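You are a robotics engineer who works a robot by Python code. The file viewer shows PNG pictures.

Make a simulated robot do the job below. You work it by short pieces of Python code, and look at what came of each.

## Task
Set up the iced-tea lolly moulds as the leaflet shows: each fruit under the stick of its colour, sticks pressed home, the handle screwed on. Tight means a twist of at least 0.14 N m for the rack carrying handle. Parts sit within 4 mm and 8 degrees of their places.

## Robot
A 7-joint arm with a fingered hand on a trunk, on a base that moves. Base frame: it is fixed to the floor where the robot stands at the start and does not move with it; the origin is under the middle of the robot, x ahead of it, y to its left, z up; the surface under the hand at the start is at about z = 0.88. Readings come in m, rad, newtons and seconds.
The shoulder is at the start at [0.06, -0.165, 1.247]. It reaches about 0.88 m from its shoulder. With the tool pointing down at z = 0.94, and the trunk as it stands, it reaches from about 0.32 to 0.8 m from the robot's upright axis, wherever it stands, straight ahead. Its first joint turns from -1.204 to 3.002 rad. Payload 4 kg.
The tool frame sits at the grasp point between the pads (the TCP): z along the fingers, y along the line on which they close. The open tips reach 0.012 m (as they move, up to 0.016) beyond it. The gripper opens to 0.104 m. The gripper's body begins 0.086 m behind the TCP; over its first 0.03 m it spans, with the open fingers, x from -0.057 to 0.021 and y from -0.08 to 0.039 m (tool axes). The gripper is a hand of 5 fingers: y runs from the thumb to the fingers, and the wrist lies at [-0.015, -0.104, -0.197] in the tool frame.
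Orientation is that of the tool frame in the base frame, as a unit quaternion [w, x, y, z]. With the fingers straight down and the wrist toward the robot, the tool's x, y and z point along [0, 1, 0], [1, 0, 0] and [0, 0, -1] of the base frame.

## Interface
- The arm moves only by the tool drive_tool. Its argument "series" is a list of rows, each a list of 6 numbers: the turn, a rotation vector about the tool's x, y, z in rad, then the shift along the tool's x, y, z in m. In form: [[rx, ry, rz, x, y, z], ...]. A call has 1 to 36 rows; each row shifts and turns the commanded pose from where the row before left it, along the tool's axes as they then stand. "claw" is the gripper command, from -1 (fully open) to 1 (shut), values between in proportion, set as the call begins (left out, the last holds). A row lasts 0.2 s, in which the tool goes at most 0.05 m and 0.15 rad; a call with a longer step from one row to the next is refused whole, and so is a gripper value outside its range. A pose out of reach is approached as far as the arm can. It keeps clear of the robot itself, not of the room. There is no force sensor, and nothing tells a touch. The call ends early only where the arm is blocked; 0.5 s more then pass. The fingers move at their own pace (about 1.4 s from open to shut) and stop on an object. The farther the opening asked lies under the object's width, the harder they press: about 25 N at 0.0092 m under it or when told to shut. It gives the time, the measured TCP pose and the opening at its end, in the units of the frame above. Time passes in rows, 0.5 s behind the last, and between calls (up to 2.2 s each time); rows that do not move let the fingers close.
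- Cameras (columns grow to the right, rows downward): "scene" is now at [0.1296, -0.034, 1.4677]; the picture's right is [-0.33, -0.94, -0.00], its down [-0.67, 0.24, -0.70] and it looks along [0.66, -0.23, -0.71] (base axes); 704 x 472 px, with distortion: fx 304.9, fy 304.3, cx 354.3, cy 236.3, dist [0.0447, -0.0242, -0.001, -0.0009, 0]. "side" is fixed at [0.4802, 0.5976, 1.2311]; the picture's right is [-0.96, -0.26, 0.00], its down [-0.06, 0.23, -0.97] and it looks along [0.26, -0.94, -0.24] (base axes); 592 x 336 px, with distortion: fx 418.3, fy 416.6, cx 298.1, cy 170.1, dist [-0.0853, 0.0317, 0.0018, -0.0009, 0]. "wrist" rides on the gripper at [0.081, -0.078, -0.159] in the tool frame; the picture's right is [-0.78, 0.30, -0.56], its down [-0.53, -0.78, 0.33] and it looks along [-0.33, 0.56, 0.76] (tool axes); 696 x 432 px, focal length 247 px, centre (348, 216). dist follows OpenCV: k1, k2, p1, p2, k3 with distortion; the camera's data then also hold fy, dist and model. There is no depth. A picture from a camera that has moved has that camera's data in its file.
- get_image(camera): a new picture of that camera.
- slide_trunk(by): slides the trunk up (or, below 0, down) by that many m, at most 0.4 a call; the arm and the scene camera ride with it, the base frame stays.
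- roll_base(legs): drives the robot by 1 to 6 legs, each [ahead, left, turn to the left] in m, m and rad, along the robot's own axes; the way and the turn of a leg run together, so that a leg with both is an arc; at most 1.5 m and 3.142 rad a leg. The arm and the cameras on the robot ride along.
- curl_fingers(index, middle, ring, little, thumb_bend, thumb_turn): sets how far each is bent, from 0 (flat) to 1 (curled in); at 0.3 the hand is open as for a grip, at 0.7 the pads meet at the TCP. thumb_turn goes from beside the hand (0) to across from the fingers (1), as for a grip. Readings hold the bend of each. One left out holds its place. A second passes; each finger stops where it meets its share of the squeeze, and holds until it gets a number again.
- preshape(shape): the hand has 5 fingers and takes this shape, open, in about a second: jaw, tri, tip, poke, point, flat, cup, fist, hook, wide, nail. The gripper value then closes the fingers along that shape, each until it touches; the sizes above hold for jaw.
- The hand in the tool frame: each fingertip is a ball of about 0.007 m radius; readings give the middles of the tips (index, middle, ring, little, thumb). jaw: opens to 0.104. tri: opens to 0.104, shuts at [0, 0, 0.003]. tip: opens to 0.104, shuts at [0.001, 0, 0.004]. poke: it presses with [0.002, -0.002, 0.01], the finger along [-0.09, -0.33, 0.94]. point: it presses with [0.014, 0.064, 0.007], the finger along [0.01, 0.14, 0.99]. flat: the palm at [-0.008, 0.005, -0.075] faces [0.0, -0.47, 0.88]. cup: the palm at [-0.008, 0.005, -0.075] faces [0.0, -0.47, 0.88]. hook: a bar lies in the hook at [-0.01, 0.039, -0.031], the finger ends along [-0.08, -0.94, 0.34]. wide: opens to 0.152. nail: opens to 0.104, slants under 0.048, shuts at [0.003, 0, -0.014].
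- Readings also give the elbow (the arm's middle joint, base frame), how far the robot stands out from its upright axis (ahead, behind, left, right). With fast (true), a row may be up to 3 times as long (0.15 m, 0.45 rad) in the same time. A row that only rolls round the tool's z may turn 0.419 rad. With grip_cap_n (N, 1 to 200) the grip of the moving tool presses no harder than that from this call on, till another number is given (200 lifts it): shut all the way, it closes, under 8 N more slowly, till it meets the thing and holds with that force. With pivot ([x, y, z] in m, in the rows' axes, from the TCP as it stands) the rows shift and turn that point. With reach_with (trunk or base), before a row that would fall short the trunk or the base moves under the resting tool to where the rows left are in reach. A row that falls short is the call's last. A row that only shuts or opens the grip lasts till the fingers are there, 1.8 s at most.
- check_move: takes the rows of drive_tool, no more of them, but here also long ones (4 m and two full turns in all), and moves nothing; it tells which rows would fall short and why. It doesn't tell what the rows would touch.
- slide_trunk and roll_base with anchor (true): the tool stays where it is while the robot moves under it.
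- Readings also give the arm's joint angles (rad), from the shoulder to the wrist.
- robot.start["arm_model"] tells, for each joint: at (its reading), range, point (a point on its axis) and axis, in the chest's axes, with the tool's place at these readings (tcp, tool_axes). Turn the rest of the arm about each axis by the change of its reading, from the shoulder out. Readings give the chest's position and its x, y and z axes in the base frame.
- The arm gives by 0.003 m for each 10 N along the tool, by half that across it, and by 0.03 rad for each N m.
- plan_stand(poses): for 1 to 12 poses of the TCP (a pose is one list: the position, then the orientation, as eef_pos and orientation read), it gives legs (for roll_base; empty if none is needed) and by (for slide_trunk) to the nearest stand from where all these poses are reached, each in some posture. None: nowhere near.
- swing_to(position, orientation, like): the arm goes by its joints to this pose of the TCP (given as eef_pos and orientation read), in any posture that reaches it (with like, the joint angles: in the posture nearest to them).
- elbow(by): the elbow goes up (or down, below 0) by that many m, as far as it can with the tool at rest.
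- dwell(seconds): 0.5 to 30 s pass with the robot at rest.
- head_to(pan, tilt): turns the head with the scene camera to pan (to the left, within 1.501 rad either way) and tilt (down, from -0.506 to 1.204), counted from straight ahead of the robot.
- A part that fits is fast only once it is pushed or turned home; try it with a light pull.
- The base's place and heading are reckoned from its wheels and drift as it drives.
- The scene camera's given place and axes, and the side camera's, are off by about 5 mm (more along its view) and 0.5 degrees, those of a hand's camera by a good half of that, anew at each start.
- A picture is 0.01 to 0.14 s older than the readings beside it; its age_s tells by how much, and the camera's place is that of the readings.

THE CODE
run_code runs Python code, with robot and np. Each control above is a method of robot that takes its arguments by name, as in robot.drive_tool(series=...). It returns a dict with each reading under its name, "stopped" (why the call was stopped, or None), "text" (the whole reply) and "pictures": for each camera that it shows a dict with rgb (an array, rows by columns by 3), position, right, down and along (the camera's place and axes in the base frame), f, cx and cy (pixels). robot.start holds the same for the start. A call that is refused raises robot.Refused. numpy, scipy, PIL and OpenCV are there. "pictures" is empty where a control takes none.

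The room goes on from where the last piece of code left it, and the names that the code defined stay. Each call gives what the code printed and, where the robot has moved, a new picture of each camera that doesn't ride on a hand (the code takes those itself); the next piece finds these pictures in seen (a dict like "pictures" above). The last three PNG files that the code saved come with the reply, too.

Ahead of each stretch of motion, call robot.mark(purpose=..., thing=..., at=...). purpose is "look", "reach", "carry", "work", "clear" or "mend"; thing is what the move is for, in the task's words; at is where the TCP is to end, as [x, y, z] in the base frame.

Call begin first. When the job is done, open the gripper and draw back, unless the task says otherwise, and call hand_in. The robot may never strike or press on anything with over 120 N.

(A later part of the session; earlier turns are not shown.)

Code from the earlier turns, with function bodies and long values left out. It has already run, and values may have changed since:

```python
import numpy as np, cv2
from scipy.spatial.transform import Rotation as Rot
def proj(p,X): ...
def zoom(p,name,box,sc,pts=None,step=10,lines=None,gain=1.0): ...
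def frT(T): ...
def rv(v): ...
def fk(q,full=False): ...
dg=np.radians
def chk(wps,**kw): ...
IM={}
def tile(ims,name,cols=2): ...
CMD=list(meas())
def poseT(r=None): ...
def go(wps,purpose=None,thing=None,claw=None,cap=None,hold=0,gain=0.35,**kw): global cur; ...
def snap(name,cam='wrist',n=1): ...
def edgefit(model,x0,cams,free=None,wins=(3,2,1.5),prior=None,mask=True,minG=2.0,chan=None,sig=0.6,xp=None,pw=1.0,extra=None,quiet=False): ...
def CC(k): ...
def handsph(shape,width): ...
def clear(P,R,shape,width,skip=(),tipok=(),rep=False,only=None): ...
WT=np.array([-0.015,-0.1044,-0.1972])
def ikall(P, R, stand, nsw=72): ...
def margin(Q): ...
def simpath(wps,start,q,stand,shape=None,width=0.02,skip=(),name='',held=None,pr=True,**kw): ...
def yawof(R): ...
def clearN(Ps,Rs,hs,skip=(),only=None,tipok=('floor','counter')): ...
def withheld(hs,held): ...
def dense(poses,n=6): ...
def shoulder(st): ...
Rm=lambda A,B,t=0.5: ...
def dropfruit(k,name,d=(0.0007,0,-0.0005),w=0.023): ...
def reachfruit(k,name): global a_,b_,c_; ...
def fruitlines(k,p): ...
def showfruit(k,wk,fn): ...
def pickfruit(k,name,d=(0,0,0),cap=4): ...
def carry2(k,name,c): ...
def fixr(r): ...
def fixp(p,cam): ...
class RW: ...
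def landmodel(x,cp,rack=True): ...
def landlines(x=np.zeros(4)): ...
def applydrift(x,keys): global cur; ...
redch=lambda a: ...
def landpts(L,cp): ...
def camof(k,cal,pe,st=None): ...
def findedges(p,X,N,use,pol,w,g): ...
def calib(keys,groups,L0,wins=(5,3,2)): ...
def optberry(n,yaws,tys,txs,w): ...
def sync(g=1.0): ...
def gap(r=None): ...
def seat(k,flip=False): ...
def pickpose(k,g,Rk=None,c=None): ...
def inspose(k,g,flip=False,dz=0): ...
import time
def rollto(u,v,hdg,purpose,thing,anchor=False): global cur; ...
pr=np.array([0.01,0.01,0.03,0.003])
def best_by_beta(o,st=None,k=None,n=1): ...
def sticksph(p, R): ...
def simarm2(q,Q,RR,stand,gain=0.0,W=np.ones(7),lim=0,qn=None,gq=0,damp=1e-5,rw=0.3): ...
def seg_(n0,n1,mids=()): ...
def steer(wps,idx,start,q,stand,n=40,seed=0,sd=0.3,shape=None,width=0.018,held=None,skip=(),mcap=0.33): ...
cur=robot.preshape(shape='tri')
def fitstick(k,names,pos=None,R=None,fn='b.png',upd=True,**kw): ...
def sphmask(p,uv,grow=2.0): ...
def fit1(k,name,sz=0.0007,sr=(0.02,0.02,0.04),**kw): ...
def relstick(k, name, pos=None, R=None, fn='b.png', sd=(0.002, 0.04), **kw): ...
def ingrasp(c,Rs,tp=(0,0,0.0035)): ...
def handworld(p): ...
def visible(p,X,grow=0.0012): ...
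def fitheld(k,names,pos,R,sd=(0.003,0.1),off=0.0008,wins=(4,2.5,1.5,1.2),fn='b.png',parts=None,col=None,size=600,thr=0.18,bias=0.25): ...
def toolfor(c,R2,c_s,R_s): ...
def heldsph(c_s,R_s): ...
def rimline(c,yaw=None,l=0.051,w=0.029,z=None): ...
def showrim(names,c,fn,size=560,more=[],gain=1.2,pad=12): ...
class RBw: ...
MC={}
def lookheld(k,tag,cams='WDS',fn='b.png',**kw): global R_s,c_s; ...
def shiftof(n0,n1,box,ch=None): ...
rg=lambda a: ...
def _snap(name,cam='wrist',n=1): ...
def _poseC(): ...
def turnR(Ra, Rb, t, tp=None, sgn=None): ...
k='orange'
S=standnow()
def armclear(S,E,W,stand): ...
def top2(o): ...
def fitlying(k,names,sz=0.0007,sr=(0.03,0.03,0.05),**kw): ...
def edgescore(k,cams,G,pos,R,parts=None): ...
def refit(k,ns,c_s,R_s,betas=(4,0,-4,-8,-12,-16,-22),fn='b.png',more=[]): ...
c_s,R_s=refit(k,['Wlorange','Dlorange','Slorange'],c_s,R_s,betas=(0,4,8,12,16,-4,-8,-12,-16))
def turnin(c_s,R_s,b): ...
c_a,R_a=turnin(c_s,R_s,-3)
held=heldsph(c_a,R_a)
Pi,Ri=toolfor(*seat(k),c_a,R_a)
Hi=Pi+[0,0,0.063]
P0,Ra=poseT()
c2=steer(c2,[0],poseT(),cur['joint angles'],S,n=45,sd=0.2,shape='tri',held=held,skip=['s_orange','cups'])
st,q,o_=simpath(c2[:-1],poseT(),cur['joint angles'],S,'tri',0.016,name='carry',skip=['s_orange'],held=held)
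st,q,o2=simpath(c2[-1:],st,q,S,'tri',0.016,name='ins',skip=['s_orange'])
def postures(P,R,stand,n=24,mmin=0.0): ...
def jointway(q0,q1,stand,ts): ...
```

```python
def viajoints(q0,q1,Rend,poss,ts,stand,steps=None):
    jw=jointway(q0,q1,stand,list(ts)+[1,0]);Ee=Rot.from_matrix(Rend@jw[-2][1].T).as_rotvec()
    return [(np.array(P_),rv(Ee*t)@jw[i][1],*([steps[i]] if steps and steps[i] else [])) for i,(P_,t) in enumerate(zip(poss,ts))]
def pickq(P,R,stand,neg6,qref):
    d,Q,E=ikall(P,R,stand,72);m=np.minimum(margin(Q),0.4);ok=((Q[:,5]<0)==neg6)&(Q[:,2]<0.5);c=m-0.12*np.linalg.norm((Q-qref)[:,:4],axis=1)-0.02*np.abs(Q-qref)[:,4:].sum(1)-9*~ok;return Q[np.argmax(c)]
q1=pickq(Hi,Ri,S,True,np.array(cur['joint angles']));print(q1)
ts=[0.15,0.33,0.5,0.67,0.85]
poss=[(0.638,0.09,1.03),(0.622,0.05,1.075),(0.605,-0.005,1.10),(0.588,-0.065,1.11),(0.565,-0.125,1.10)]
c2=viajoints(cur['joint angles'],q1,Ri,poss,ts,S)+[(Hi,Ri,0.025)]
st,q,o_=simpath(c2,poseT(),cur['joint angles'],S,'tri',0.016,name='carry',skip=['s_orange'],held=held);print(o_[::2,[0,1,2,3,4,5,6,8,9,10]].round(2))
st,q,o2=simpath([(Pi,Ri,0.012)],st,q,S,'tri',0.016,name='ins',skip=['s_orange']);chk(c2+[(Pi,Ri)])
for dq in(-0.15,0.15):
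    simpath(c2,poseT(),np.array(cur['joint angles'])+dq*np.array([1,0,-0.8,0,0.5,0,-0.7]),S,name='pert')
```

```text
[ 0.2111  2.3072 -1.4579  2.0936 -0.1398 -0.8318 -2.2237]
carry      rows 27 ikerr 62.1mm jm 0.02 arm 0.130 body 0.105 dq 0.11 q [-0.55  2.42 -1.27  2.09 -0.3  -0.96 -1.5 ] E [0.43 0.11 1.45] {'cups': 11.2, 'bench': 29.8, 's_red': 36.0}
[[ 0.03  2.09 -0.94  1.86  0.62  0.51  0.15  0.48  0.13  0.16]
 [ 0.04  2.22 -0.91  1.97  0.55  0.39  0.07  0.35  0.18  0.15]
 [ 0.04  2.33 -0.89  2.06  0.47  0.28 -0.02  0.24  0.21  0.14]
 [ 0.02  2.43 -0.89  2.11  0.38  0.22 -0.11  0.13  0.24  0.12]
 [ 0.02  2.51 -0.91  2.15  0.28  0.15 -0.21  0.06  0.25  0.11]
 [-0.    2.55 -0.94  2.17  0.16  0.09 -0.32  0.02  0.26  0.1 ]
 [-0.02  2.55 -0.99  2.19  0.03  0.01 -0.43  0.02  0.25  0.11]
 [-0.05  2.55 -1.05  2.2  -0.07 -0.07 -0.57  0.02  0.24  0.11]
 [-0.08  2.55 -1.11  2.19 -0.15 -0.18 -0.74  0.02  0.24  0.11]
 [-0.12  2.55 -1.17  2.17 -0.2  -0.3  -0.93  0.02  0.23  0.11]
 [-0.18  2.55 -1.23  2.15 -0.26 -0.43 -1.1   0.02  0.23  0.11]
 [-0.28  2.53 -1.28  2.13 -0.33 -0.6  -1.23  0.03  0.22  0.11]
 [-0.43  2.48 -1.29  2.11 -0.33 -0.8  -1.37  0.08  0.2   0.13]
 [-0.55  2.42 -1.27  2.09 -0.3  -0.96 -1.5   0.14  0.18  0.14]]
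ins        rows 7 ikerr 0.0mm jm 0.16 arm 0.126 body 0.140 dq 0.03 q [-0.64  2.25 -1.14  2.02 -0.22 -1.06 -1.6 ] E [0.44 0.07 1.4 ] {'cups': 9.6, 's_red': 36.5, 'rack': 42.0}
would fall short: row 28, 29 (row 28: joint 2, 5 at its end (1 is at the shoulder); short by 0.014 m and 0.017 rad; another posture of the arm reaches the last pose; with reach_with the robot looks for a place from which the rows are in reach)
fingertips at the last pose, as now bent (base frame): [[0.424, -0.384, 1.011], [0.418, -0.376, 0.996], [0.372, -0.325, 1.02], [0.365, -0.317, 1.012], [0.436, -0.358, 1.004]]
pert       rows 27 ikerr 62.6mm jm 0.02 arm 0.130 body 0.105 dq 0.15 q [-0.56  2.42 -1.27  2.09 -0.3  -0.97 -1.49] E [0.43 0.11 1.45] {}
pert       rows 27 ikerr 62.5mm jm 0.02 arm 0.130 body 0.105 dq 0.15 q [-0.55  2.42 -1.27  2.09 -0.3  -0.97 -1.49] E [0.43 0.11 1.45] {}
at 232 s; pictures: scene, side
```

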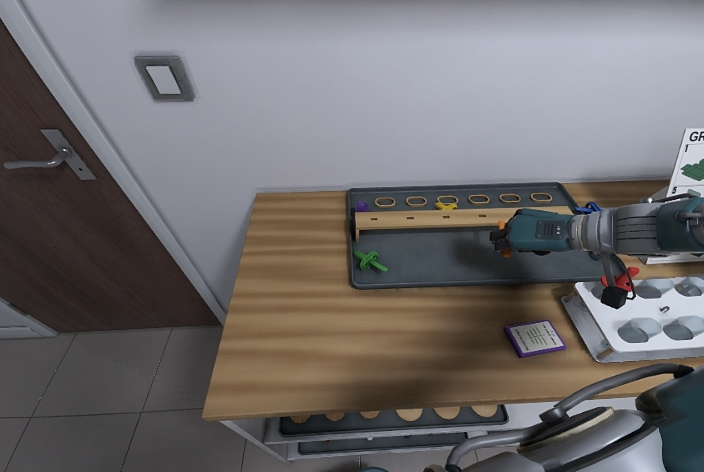

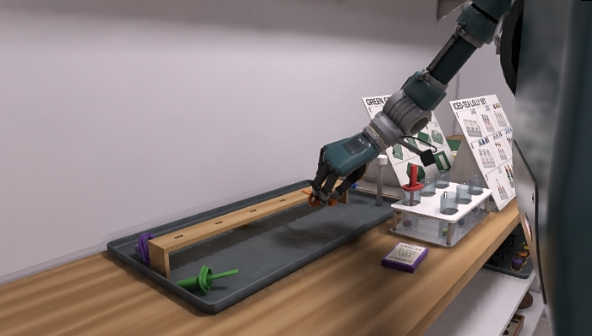

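```python
def fkW(q,stand):
    Cq=rv([0,0,stand[2]]);c0=np.array([stand[0],stand[1],stand[3]]);p,r,pts,axs=fk(q,True);return Cq@p+c0,Cq@r,pts@Cq.T+c0
def jplan(start,q0,goal,neg6,stand,shape='tri',width=0.018,held=None,skip=(),n=9,iters=10,pop=36,seed=0,cl=0.025,q1=None,pr=True):
    q0=np.array(q0,float);q1=pickq(*goal,stand,neg6,q0) if q1 is None else np.array(q1);rng=np.random.default_rng(seed);hs=withheld(handsph(shape,width),held);ts=np.linspace(0,1,n+1)[1:]
    A=fkW(q0,stand);B=fkW(q1,stand);dP0,dP1=start[0]-A[0],goal[0]-B[0];w0,w1=Rot.from_matrix(start[1]@A[1].T).as_rotvec(),Rot.from_matrix(goal[1]@B[1].T).as_rotvec()
    m0=max(0.003,clearN(start[0][None],start[1][None],hs,skip=skip)[0]);m1=max(0.003,clearN(goal[0][None],goal[1][None],hs,skip=skip)[0])
    def mk(x):
        qs=q0+np.outer(ts,q1-q0)+np.outer(np.sin(np.pi*ts),x[:7])+np.outer(np.sin(2*np.pi*ts),x[7:]*0.5);F=[fkW(q,stand) for q in qs]
        return qs,[(f[0]+dP0*(1-t)+dP1*t,rv(w0*(1-t)+w1*t)@f[1]) for f,t in zip(F,ts)],F
    def cost(x):
        qs,w,F=mk(x);Ps,Rs=dense([start]+w,2);m=clearN(Ps,Rs,hs,skip=skip);tt=np.linspace(0,1,len(m));need=np.minimum(cl,np.minimum(m0+tt*0.12,m1+(1-tt)*0.12))
        ab=np.array([np.r_[armclear(f[2][1],f[2][3:4],f[2][5],stand)] for f in F[::2]]);seg=np.linalg.norm(np.diff(Ps,axis=0),axis=1);acc=np.linalg.norm(np.diff(Ps,2,axis=0),axis=1)
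        ang=np.linalg.norm(Rot.from_matrix(Rs[1:]@Rs[:-1].transpose(0,2,1)).as_rotvec(),axis=1).sum()
        return 30*np.maximum(need-m,0).max()+30*np.maximum(need-m,0).mean()+2*max(0,min(0.22,margin(q0[None])[0],margin(q1[None])[0])-margin(qs).min())+5*max(0,0.04-ab.min())+seg.sum()+acc.sum()+0.05*ang+0.03*np.linalg.norm(x)
    mu=np.zeros(14);sd=np.tile([.12,.12,.12,.12,.2,.2,.2],2);best=(cost(mu),mu)
    for it in range(iters):
        X=mu+sd*rng.standard_normal((pop,14));X[0]=best[1];c=np.array([cost(x) for x in X]);i=np.argsort(c)[:6]
        if c[i[0]]<best[0]: best=(c[i[0]],X[i[0]])
        sd=0.6*sd+0.4*np.sqrt(((X[i]-mu)**2).mean(0));mu=X[i].mean(0)
    qs,w,F=mk(best[1])
    if pr: print('jplan cost %.3f'%best[0],'q1',q1.round(2),'margin %.2f'%margin(qs).min(),'path',[tuple(a[0].round(3).tolist()) for a in w])
    return w
t0=time.time()
c2=jplan(poseT(),cur['joint angles'],(Hi,Ri),True,S,held=held,skip=['s_orange']);print(time.time()-t0)
st,q,o_=simpath(c2,poseT(),cur['joint angles'],S,'tri',0.016,name='carry',skip=['s_orange'],held=held);print(o_[::2,[0,1,2,3,4,5,6,8,9,10]].round(2))
st,q,o2=simpath([(Pi,Ri,0.012)],st,q,S,'tri',0.016,name='ins',skip=['s_orange']);chk(c2+[(Pi,Ri)])
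```

```text
jplan cost 0.564 q1 [ 0.21  2.31 -1.46  2.09 -0.14 -0.83 -2.22] margin 0.21 path [(0.647, 0.066, 0.994), (0.642, 0.032, 1.014), (0.636, -0.001, 1.034), (0.629, -0.031, 1.054), (0.623, -0.06, 1.071), (0.614, -0.087, 1.08), (0.598, -0.112, 1.081), (0.573, -0.136, 1.074), (0.542, -0.155, 1.069)]
13.364820957183838
carry      rows 29 ikerr 0.0mm jm 0.16 arm 0.126 body 0.127 dq 0.08 q [-0.43  2.4  -1.29  2.09 -0.28 -0.94 -1.61] E [0.41 0.1  1.46] {'cups': 11.2, 's_red': 24.0, 'bench': 30.4}
[[ 0.07  2.09 -0.99  1.84  0.67  0.51  0.15  0.48  0.13  0.16]
 [ 0.21  2.2  -1.12  1.89  0.71  0.4   0.01  0.37  0.16  0.15]
 [ 0.27  2.25 -1.16  1.91  0.63  0.32 -0.15  0.32  0.18  0.15]
 [ 0.31  2.28 -1.18  1.94  0.53  0.24 -0.3   0.28  0.2   0.14]
 [ 0.3   2.31 -1.19  1.95  0.42  0.19 -0.43  0.25  0.2   0.14]
 [ 0.32  2.33 -1.2   1.97  0.31  0.12 -0.56  0.24  0.21  0.14]
 [ 0.28  2.35 -1.21  1.98  0.19  0.05 -0.68  0.22  0.21  0.13]
 [ 0.27  2.36 -1.23  2.    0.07 -0.04 -0.8   0.21  0.21  0.13]
 [ 0.21  2.37 -1.23  2.01 -0.04 -0.13 -0.91  0.19  0.21  0.13]
 [ 0.15  2.38 -1.25  2.02 -0.14 -0.24 -1.02  0.18  0.21  0.13]
 [ 0.05  2.4  -1.26  2.04 -0.22 -0.36 -1.12  0.17  0.2   0.13]
 [-0.07  2.4  -1.27  2.05 -0.28 -0.5  -1.23  0.16  0.2   0.13]
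 [-0.2   2.41 -1.28  2.07 -0.3  -0.65 -1.36  0.16  0.2   0.13]
 [-0.34  2.41 -1.29  2.08 -0.29 -0.81 -1.5   0.16  0.19  0.13]
 [-0.43  2.4  -1.29  2.09 -0.28 -0.94 -1.61  0.17  0.19  0.14]]
ins        rows 7 ikerr 0.0mm jm 0.18 arm 0.127 body 0.139 dq 0.03 q [-0.51  2.21 -1.18  2.02 -0.22 -1.04 -1.7 ] E [0.41 0.06 1.41] {'cups': 9.6, 's_red': 36.5, 'rack': 42.0}
every row is in reach
fingertips at the last pose, as now bent (base frame): [[0.424, -0.383, 1.011], [0.417, -0.376, 0.996], [0.372, -0.324, 1.02], [0.365, -0.317, 1.013], [0.436, -0.357, 1.004]]
at 232 s; pictures: scene, side
```

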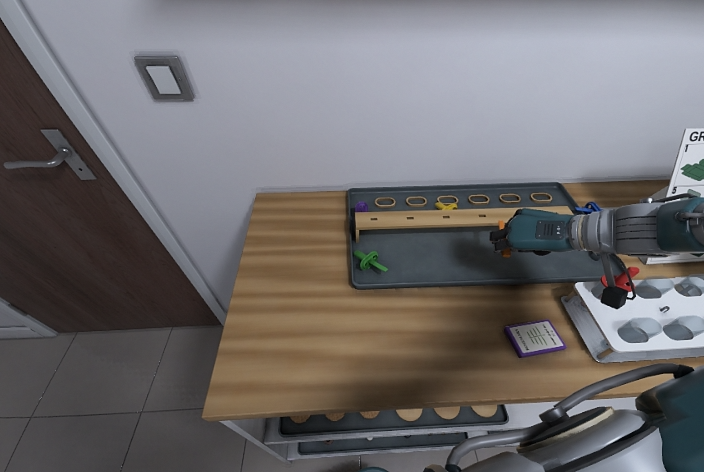

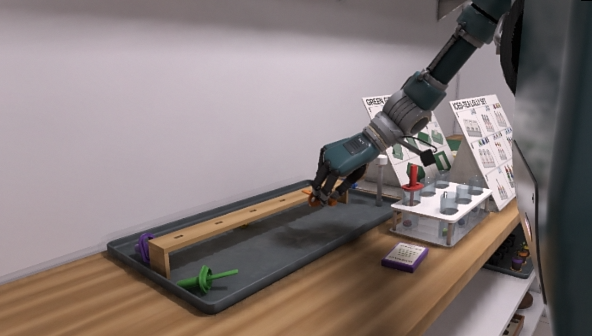

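```python
go(c2,'carry','orange stick',w=0.145);print(cur['fingertips'])
def lookheld(k,tag,cams='WDS',fn='b.png',betas=(3,0,-3,-6,-10),**kw):
    global c_s,R_s
    ns=[c+tag+k for c in cams]
    for n in ns: snap(n,{'W':'wrist','D':'side','S':'scene'}[n[0]],1 if n[0]=='W' else 3)
    Pt,Rt=IM[ns[0]]['pose']
    for n in ns: IM[n]['pose']=(Pt,Rt)
    CMD[0],CMD[1]=Pt.copy(),Rt.copy();m=MC.get(k,seat(k)[0]);near=np.linalg.norm(Pt[:2]-m[:2])<0.03
    c_s,R_s=refit(k,ns,c_s,R_s,betas,fn,more=[rimline(m)] if near else []);p2,R2=Pt+Rt@c_s,Rt@R_s
    if near: print('stick - seat',((p2-m)*1e3).round(1),np.degrees(Rot.from_matrix(R2@seat(k)[1].T).as_rotvec()).round(1),'gap',gap())
    return p2,R2
lookheld(k,'h',betas=(4,0,-4,-8,-12,-18,-25))
for n in('Wh'+k,'Sh'+k):
    x=edgefit(landmodel,np.zeros(4),[CC(n)],free=[0,1,2],wins=(4,2.5,1.5),chan=redch,prior=pr*[1,1,0.1,1]);print(n,(x*1000).round(1))
showrim(['Wh'+k,'Dh'+k,'Sh'+k,'Wx2'],seat(k)[0],'a.png')
```

```text
t 237.4 P [ 0.5409 -0.1551  1.0682] w 0.0124 stop None q [-0.447, 2.416, -1.293, 2.121, -0.279, -0.962, -1.604] elb [0.413 0.103 1.463]
  err mm [-1.  -0.  -0.6] deg [-0.27  0.24  0.08] rows 26  eef-cam [-0.3 -0.2  0.6]
[[0.0083, 0.0137, 0.0038], [-0.0093, 0.0109, 0.0048], [-0.0251, -0.0031, -0.0653], [-0.037, -0.0062, -0.071], [-0.0003, -0.0156, 0.0037]]
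n [37, 73, 68] med 0.28 d [0.  1.3 0.4] [ 2.  -0.6  1.8] offs [ 0.  -0.  -0.  -0.5 -0.3  0.1] sd [0.8 1.3 0.9 1.4 0.8 1.9]
   start (0, 0) 97.8 -> 105.9
n [37, 70, 69] med 0.27 d [-0.7 -0.   0.5] [ 0.6 -1.   1.5] offs [ 0.  -0.   0.  -0.4 -0.2  0.2] sd [0.7 1.  0.9 1.  0.6 1.8]
   start (0, 0.002) 96.3 -> 103.5
n [37, 70, 69] med 0.28 d [-1.2  0.4 -0.4] [1.5 2.9 1.7] offs [ 0.  -0.   0.  -0.4 -0.3  0.2] sd [0.8 1.3 1.  1.4 0.8 1.8]
   start (-4, 0) 95.6 -> 104.2
  tips centre in stick frame mm [-1.9  2.1 27.2]  beta 60.1  h.y 1.6  rho 12.9
stick - seat [-2.1  1.5 62.9] [2.4 2.5 1.9] gap 0.015
n [14] med 0.14
Whorange [-0.5 -0.2  0.   0. ]
n [89] med 0.19
Shorange [ 0.4  0.7 -0.7  0. ]
at 237 s; pictures: scene, side, b.png, a.png
```

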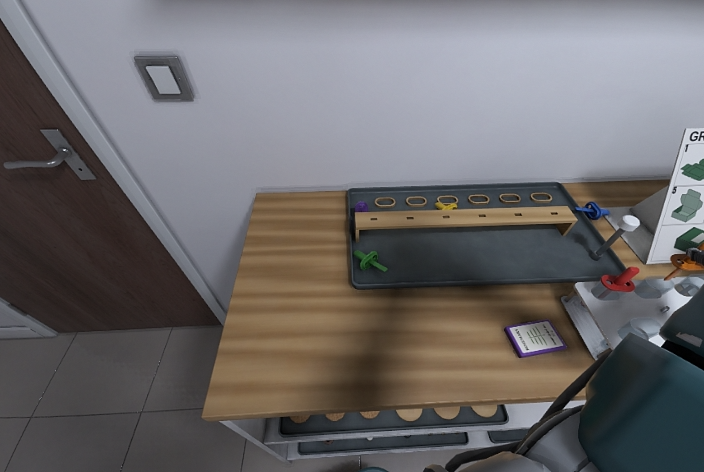

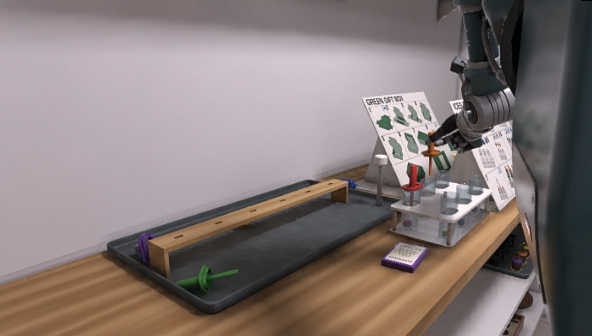

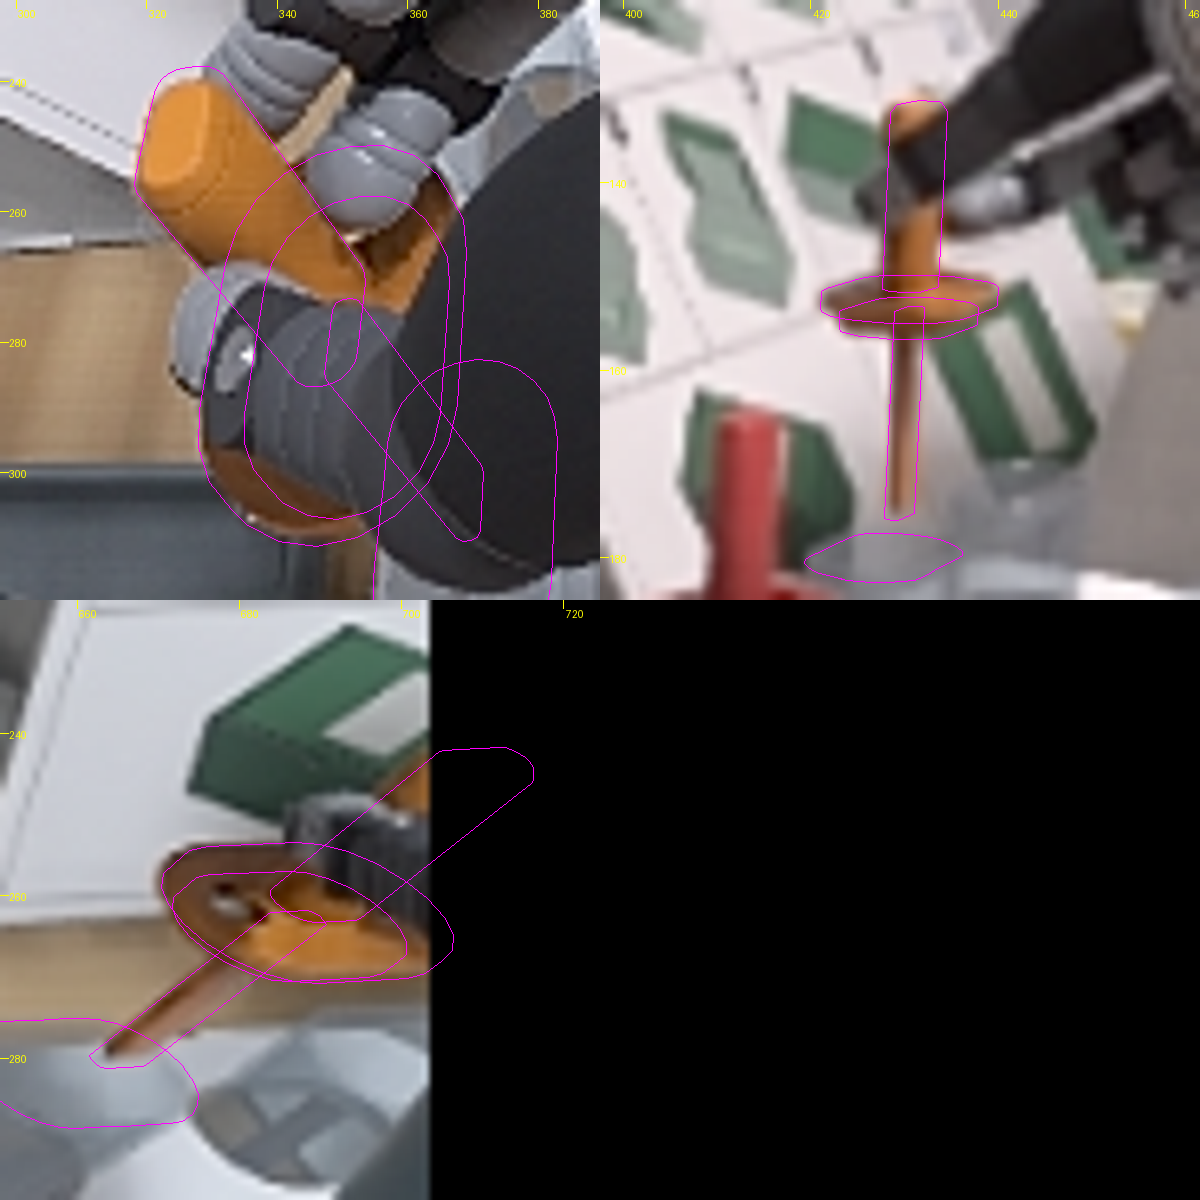

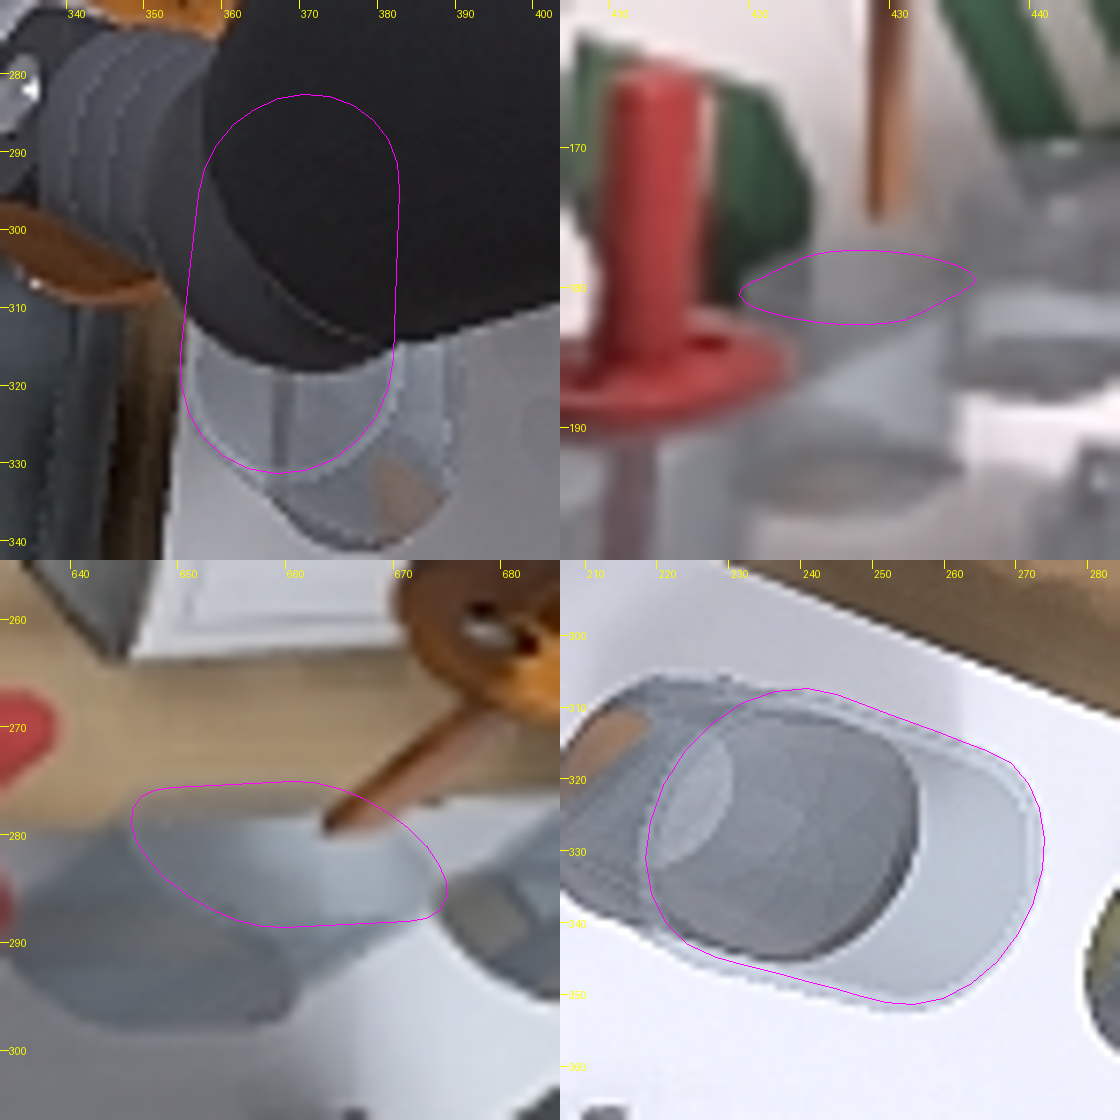

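```python
MC[k]=seat(k)[0]+[-0.0006,0.0003,0]
Pi,Ri=toolfor(MC[k],seat(k)[1],c_s,R_s);print(clear(Pi,Ri,'tri',0.029,rep=True,skip=['s_orange']))
w_=[(Pi+[0,0,0.04],Ri,0.012),(Pi+[0,0,0.009],Ri,0.012)];simpath(w_+[(Pi,Ri)],poseT(),cur['joint angles'],S,name='ins')
go(w_,'carry','orange stick')
p2,R2=lookheld(k,'i')
```

```text
{'cups': np.float64(6.6), 's_red': np.float64(31.6), 'rack': np.float64(39.1), 'handle': np.float64(99.3), 'counter': np.float64(101.1)}
ins        rows 6 ikerr 0.0mm jm 0.19 arm 0.117 body 0.140 dq 0.06 q [-0.55  2.19 -1.14  2.03 -0.15 -1.13 -1.72] E [0.42 0.06 1.4 ] {}
t 239.0 P [ 0.5412 -0.1545  1.0145] w 0.0124 stop None q [-0.531, 2.231, -1.159, 2.068, -0.143, -1.134, -1.714] elb [0.419 0.061 1.41 ]
  err mm [-0.4 -0.2 -0.1] deg [-0.02  0.01 -0.36] rows 6  eef-cam [0.  1.1 0.9]
n [37, 31, 77] med 0.25 d [ 0.2 -2.1 -0.4] [-1.6 -0.6 -0.8] offs [ 0.  -0.   0.1 -0.1 -0.3 -1.2] sd [0.8 0.9 0.9 0.9 0.7 1.9]
   start (0, 0.002) 82.2 -> 85.2
n [37, 32, 74] med 0.26 d [ 1.5 -2.1 -1. ] [-1.7 -0.7 -0.5] offs [ 0.  -0.   0.1  0.  -0.3 -1.2] sd [0.8 1.1 1.  1.  0.8 1.9]
   start (0, 0) 81.1 -> 85.8
n [35, 30, 75] med 0.24 d [-0.9 -1.9 -0.5] [-1.   1.8 -1.1] offs [ 0.  -0.   0.  -0.1 -0.3 -1.2] sd [0.8 1.1 0.9 1.  0.8 2. ]
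   start (-3, 0.002) 79.9 -> 87.7
  tips centre in stick frame mm [-0.2  3.7 28.7]  beta 58.6  h.y 0.2  rho 11.8
stick - seat [ 1.9 -2.8  7.5] [-1.8 -1.1 -1.3] gap 0.015
at 239 s; pictures: scene, side, b.png
```

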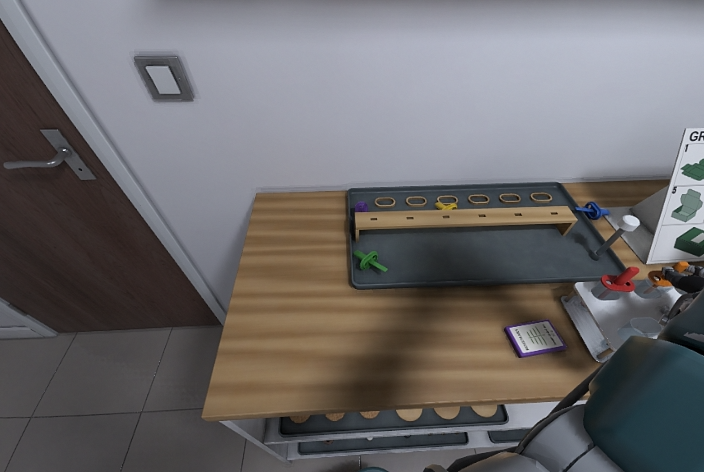

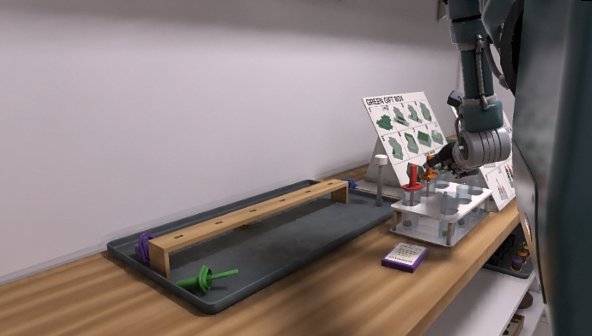

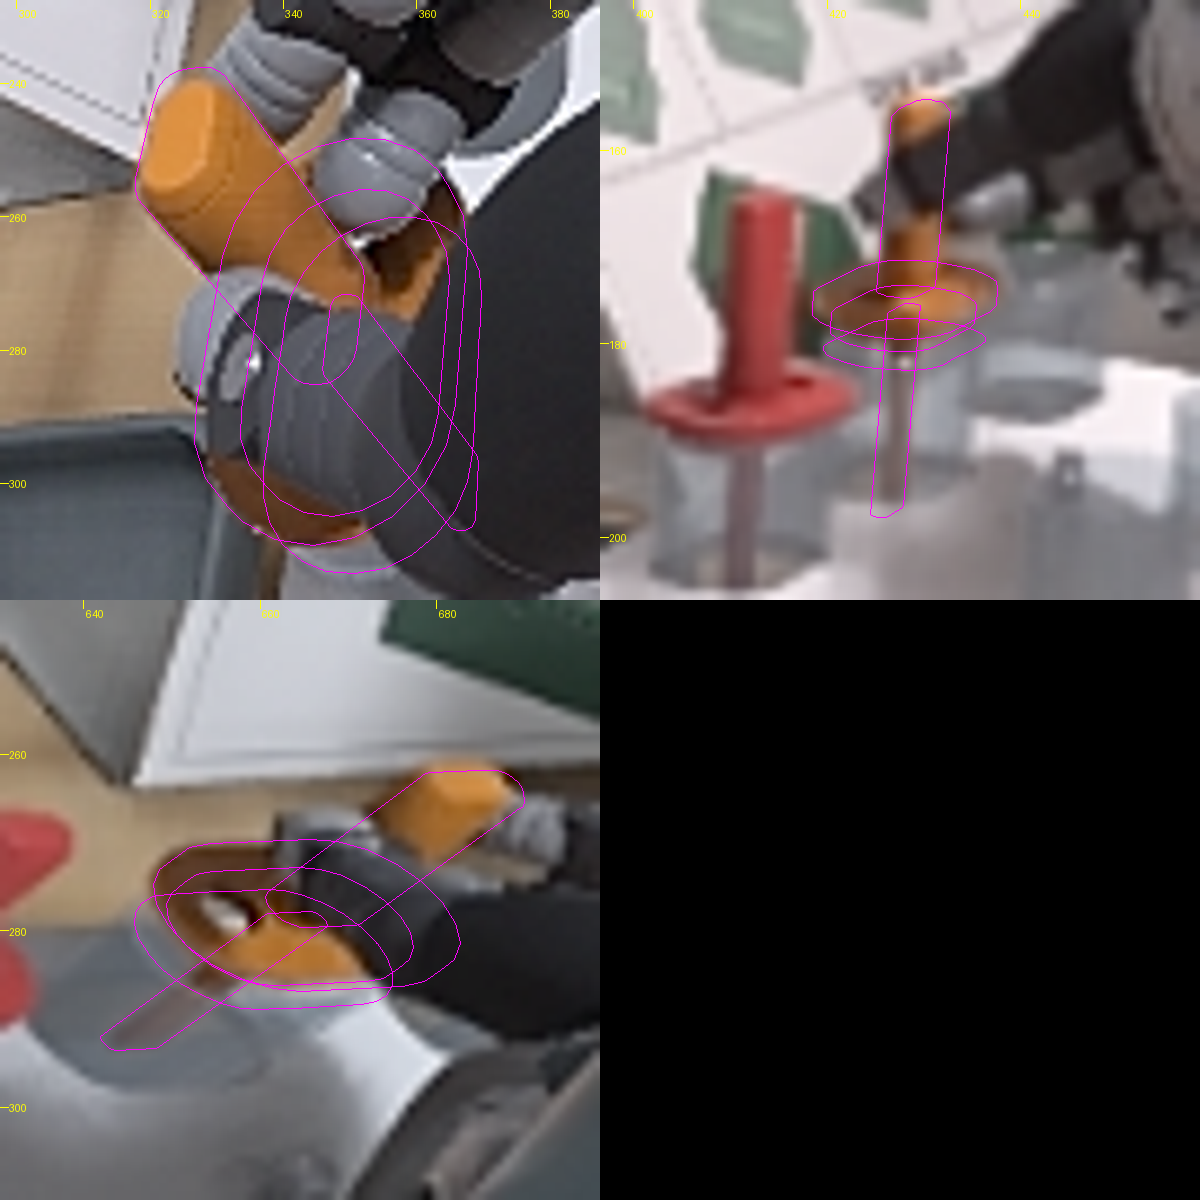

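```python
c_h,R_h=Ri.T@(MC[k]-Pi),Ri.T@seat(k)[1];c_s,R_s=0.55*c_h+0.45*c_s,Rm(R_h,R_s,0.5);ingrasp(c_s,R_s)
Pi,Ri=toolfor(MC[k],seat(k)[1],c_s,R_s);c_h,R_h=c_s.copy(),R_s.copy()
go([(Pi+[0,0,0.0065],Ri,0.003),(Pi+[0,0,0.0],Ri,0.004)],'carry','orange stick')
p2,R2=lookheld(k,'j',betas=(0,-3))
```

```text
tips centre in stick frame mm [-1.1  2.8 27.8]  beta 59.4  h.y 0.9  rho 12.4
t 240.3 P [ 0.5416 -0.1538  1.0059] w 0.0126 stop None q [-0.534, 2.213, -1.161, 2.056, -0.173, -1.124, -1.707] elb [0.416 0.059 1.407]
  err mm [ 0.  -0.2  0.4] deg [0.02 0.04 0.13] rows 4  eef-cam [ 1.4  1.2 -0.6]
n [50, 33, 68] med 0.23 d [ 1.2 -0.7  0.5] [ 0.3 -0.9  0. ] offs [ 0.  -0.   0.2 -0.1 -0.3 -0.4] sd [0.7 0.7 0.9 0.9 0.7 1.6]
   start (0, 0) 77.2 -> 83.9
n [51, 32, 68] med 0.24 d [ 0.  -0.6  0.4] [ 0.5  1.5 -0. ] offs [ 0.  -0.   0.2 -0.  -0.3 -0.3] sd [0.6 0.7 0.9 1.  0.7 1.6]
   start (-3, 0) 75.4 -> 83.9
n [52, 32, 68] med 0.22 d [-0.2 -0.6  1.3] [ 0.  -1.2 -0.1] offs [ 0.  -0.   0.2 -0.1 -0.2 -0.4] sd [0.6 0.7 0.9 1.  0.7 1.5]
   start (0, 0.002) 73.9 -> 84.0
  tips centre in stick frame mm [-0.1  3.7 27.6]  beta 58.2  h.y 1.2  rho 12.2
stick - seat [ 1.5 -1.1  0.6] [ 0.  -1.2  0. ] gap 0.0144
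at 240 s; pictures: scene, side, b.png
```

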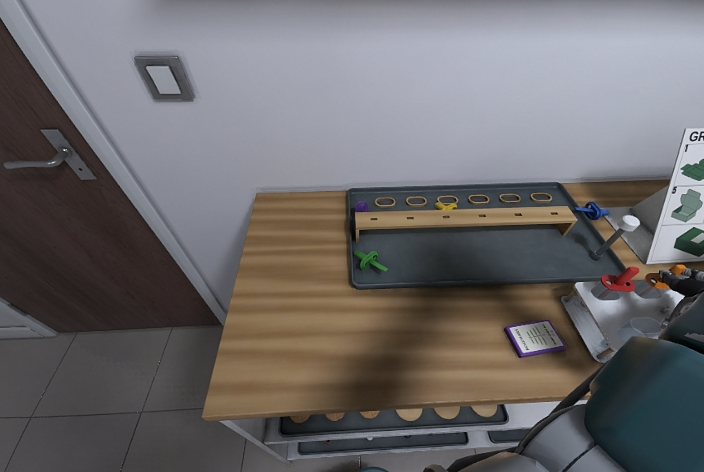

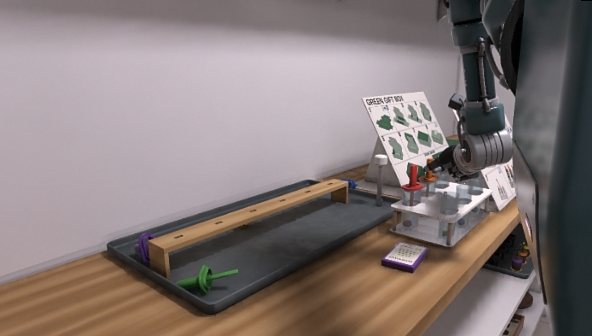

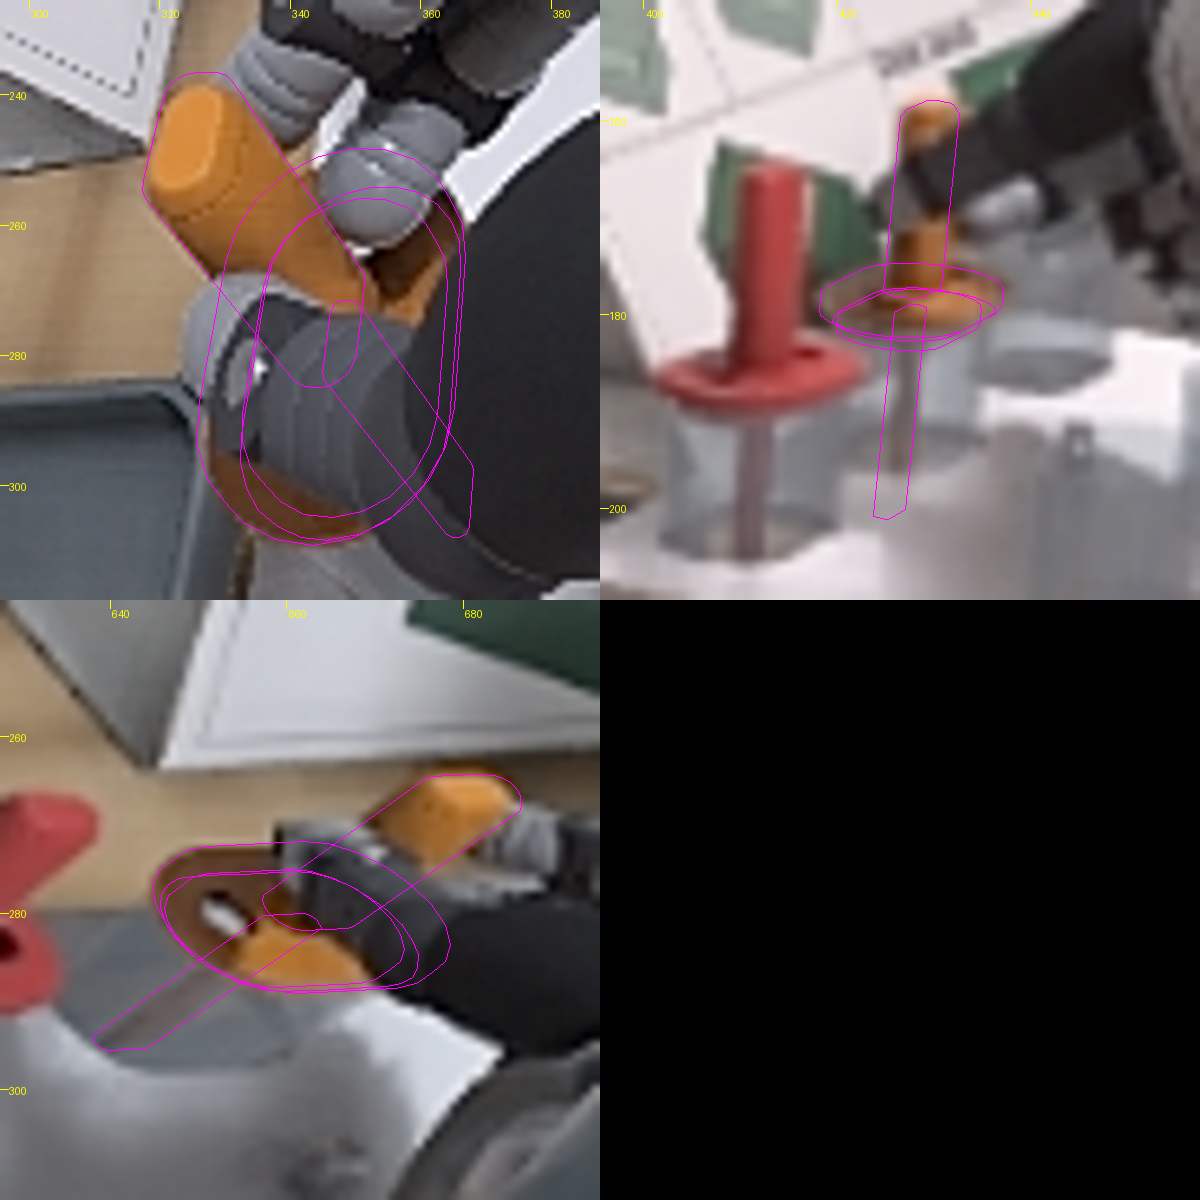

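```python
def pressit(k,cap=16,depth=0.0048,pull=0.0065,z0=None):
    global Pi,Ri
    P0,Ri=poseT();Pi=P0.copy()
    if z0 is not None: Pi[2]=z0
    go([(Pi+[0,0,-depth],Ri,0.002)],'work',k+' stick',claw=1,cap=cap,hold=1,gain=0);print(cur['fingertips'])
    snap('Wk'+k);snap('Dk'+k,'side',5);snap('Sk'+k,'scene',5)
    if cur['stopped']: return
    go([(Pi+[0,0,pull],Ri,0.004)],'work',k+' stick',gain=0)
    snap('Wm'+k);snap('Dm'+k,'side',5);snap('Sm'+k,'scene',5)
def showpull(k,a='k',b='m',fn='a.png'):
    m=MC[k];ims=[]
    for cam,h in(('D',42),('S',40),('W',55)):
        c=proj(CC(cam+a+k),frT(m+[0,0,-0.025 if cam!='W' else -0.01]))[0].astype(int);w=int(h*0.65) if cam=='D' else h
        ims+=[zoom(IM[cam+t+k],None,(c[0]-h,c[1]-h,c[0]+h,c[1]+h),330/h,gain=1.2) for t in(a,b)]
    tile(ims,fn,2)
pressit(k,z0=CMD[0][2]-0.0005);showpull(k)
```

```text
t 241.5 P [ 0.5398 -0.1536  1.0037] w 0.01 stop None q [-0.538, 2.201, -1.155, 2.047, -0.169, -1.129, -1.712] elb [0.419 0.055 1.403]
  err mm [-1.3  0.4  3.1] deg [-0.19 -0.22 -0.09] rows 5  eef-cam [ 0.3  0.5 -0.5]
[[0.0083, 0.0136, 0.0038], [-0.0088, 0.01, 0.0037], [-0.0253, -0.0038, -0.0662], [-0.0371, -0.0055, -0.0717], [0.0016, -0.0142, 0.0039]]
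t 242.6 P [ 0.5396 -0.1545  1.0113] w 0.0097 stop None q [-0.527, 2.231, -1.171, 2.065, -0.175, -1.112, -1.7] elb [0.419 0.064 1.414]
  err mm [-0.7  0.3 -0.7] deg [ 0.17  0.01 -0.04] rows 4  eef-cam [-1.1 -0.8 -0.2]
at 243 s; pictures: scene, side, a.png
```

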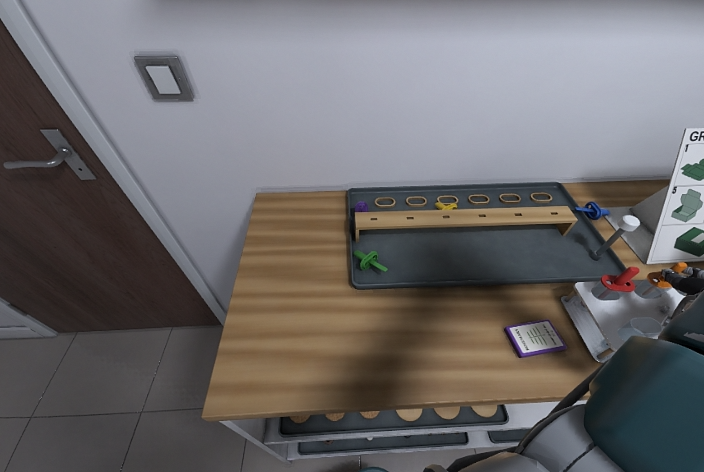

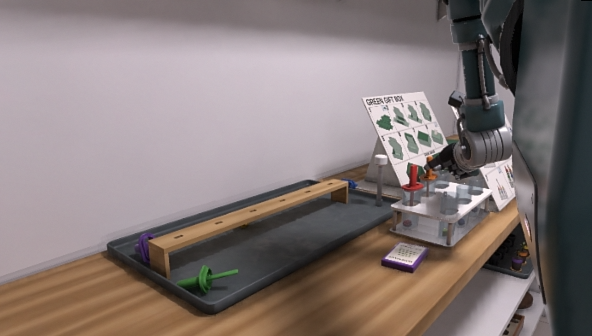

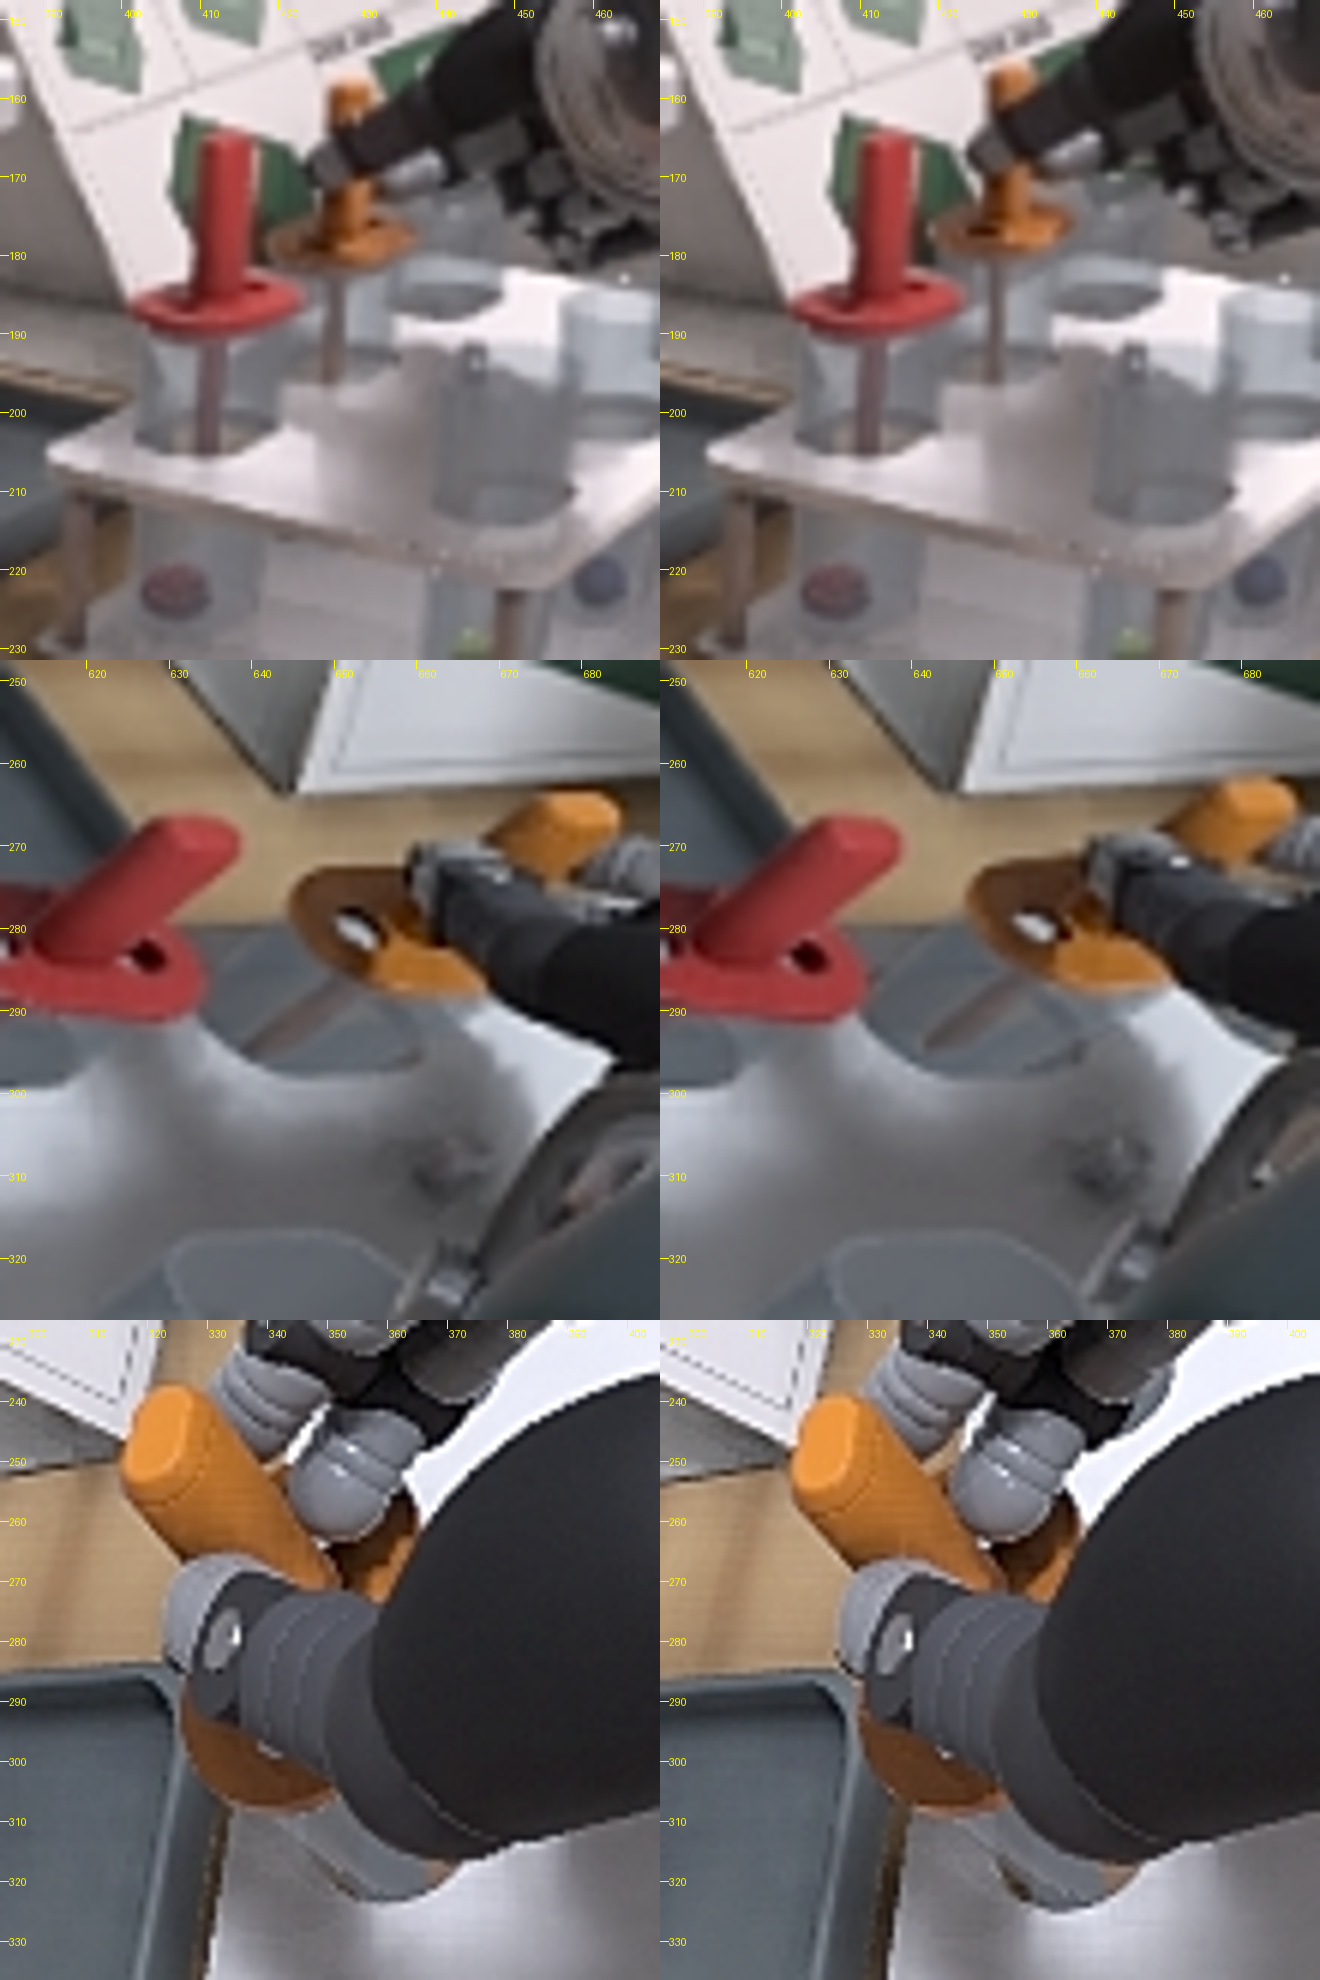

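```python
snap('Wm2'+k,'wrist',6)
tile([zoom(IM[t+k],None,(335,295,385,335),13,gain=1.2,step=5) for t in('Wj','Wk','Wm2')]+[zoom(IM[t+k],None,(412,165,446,200),15,gain=1.2,step=5) for t in('Dj','Dk','Dm')]+[zoom(IM[t+k],None,(630,265,680,305),13,gain=1.2,step=5) for t in('Sj','Sk','Sm')],'a.png',3)
print('flange',shiftof('Dk'+k,'Dm'+k,(420,170,440,184),lambda a:a[...,0]-a[...,2]))
```

```text
flange [ 0.07 -1.68]
at 243 s; pictures: a.png
```

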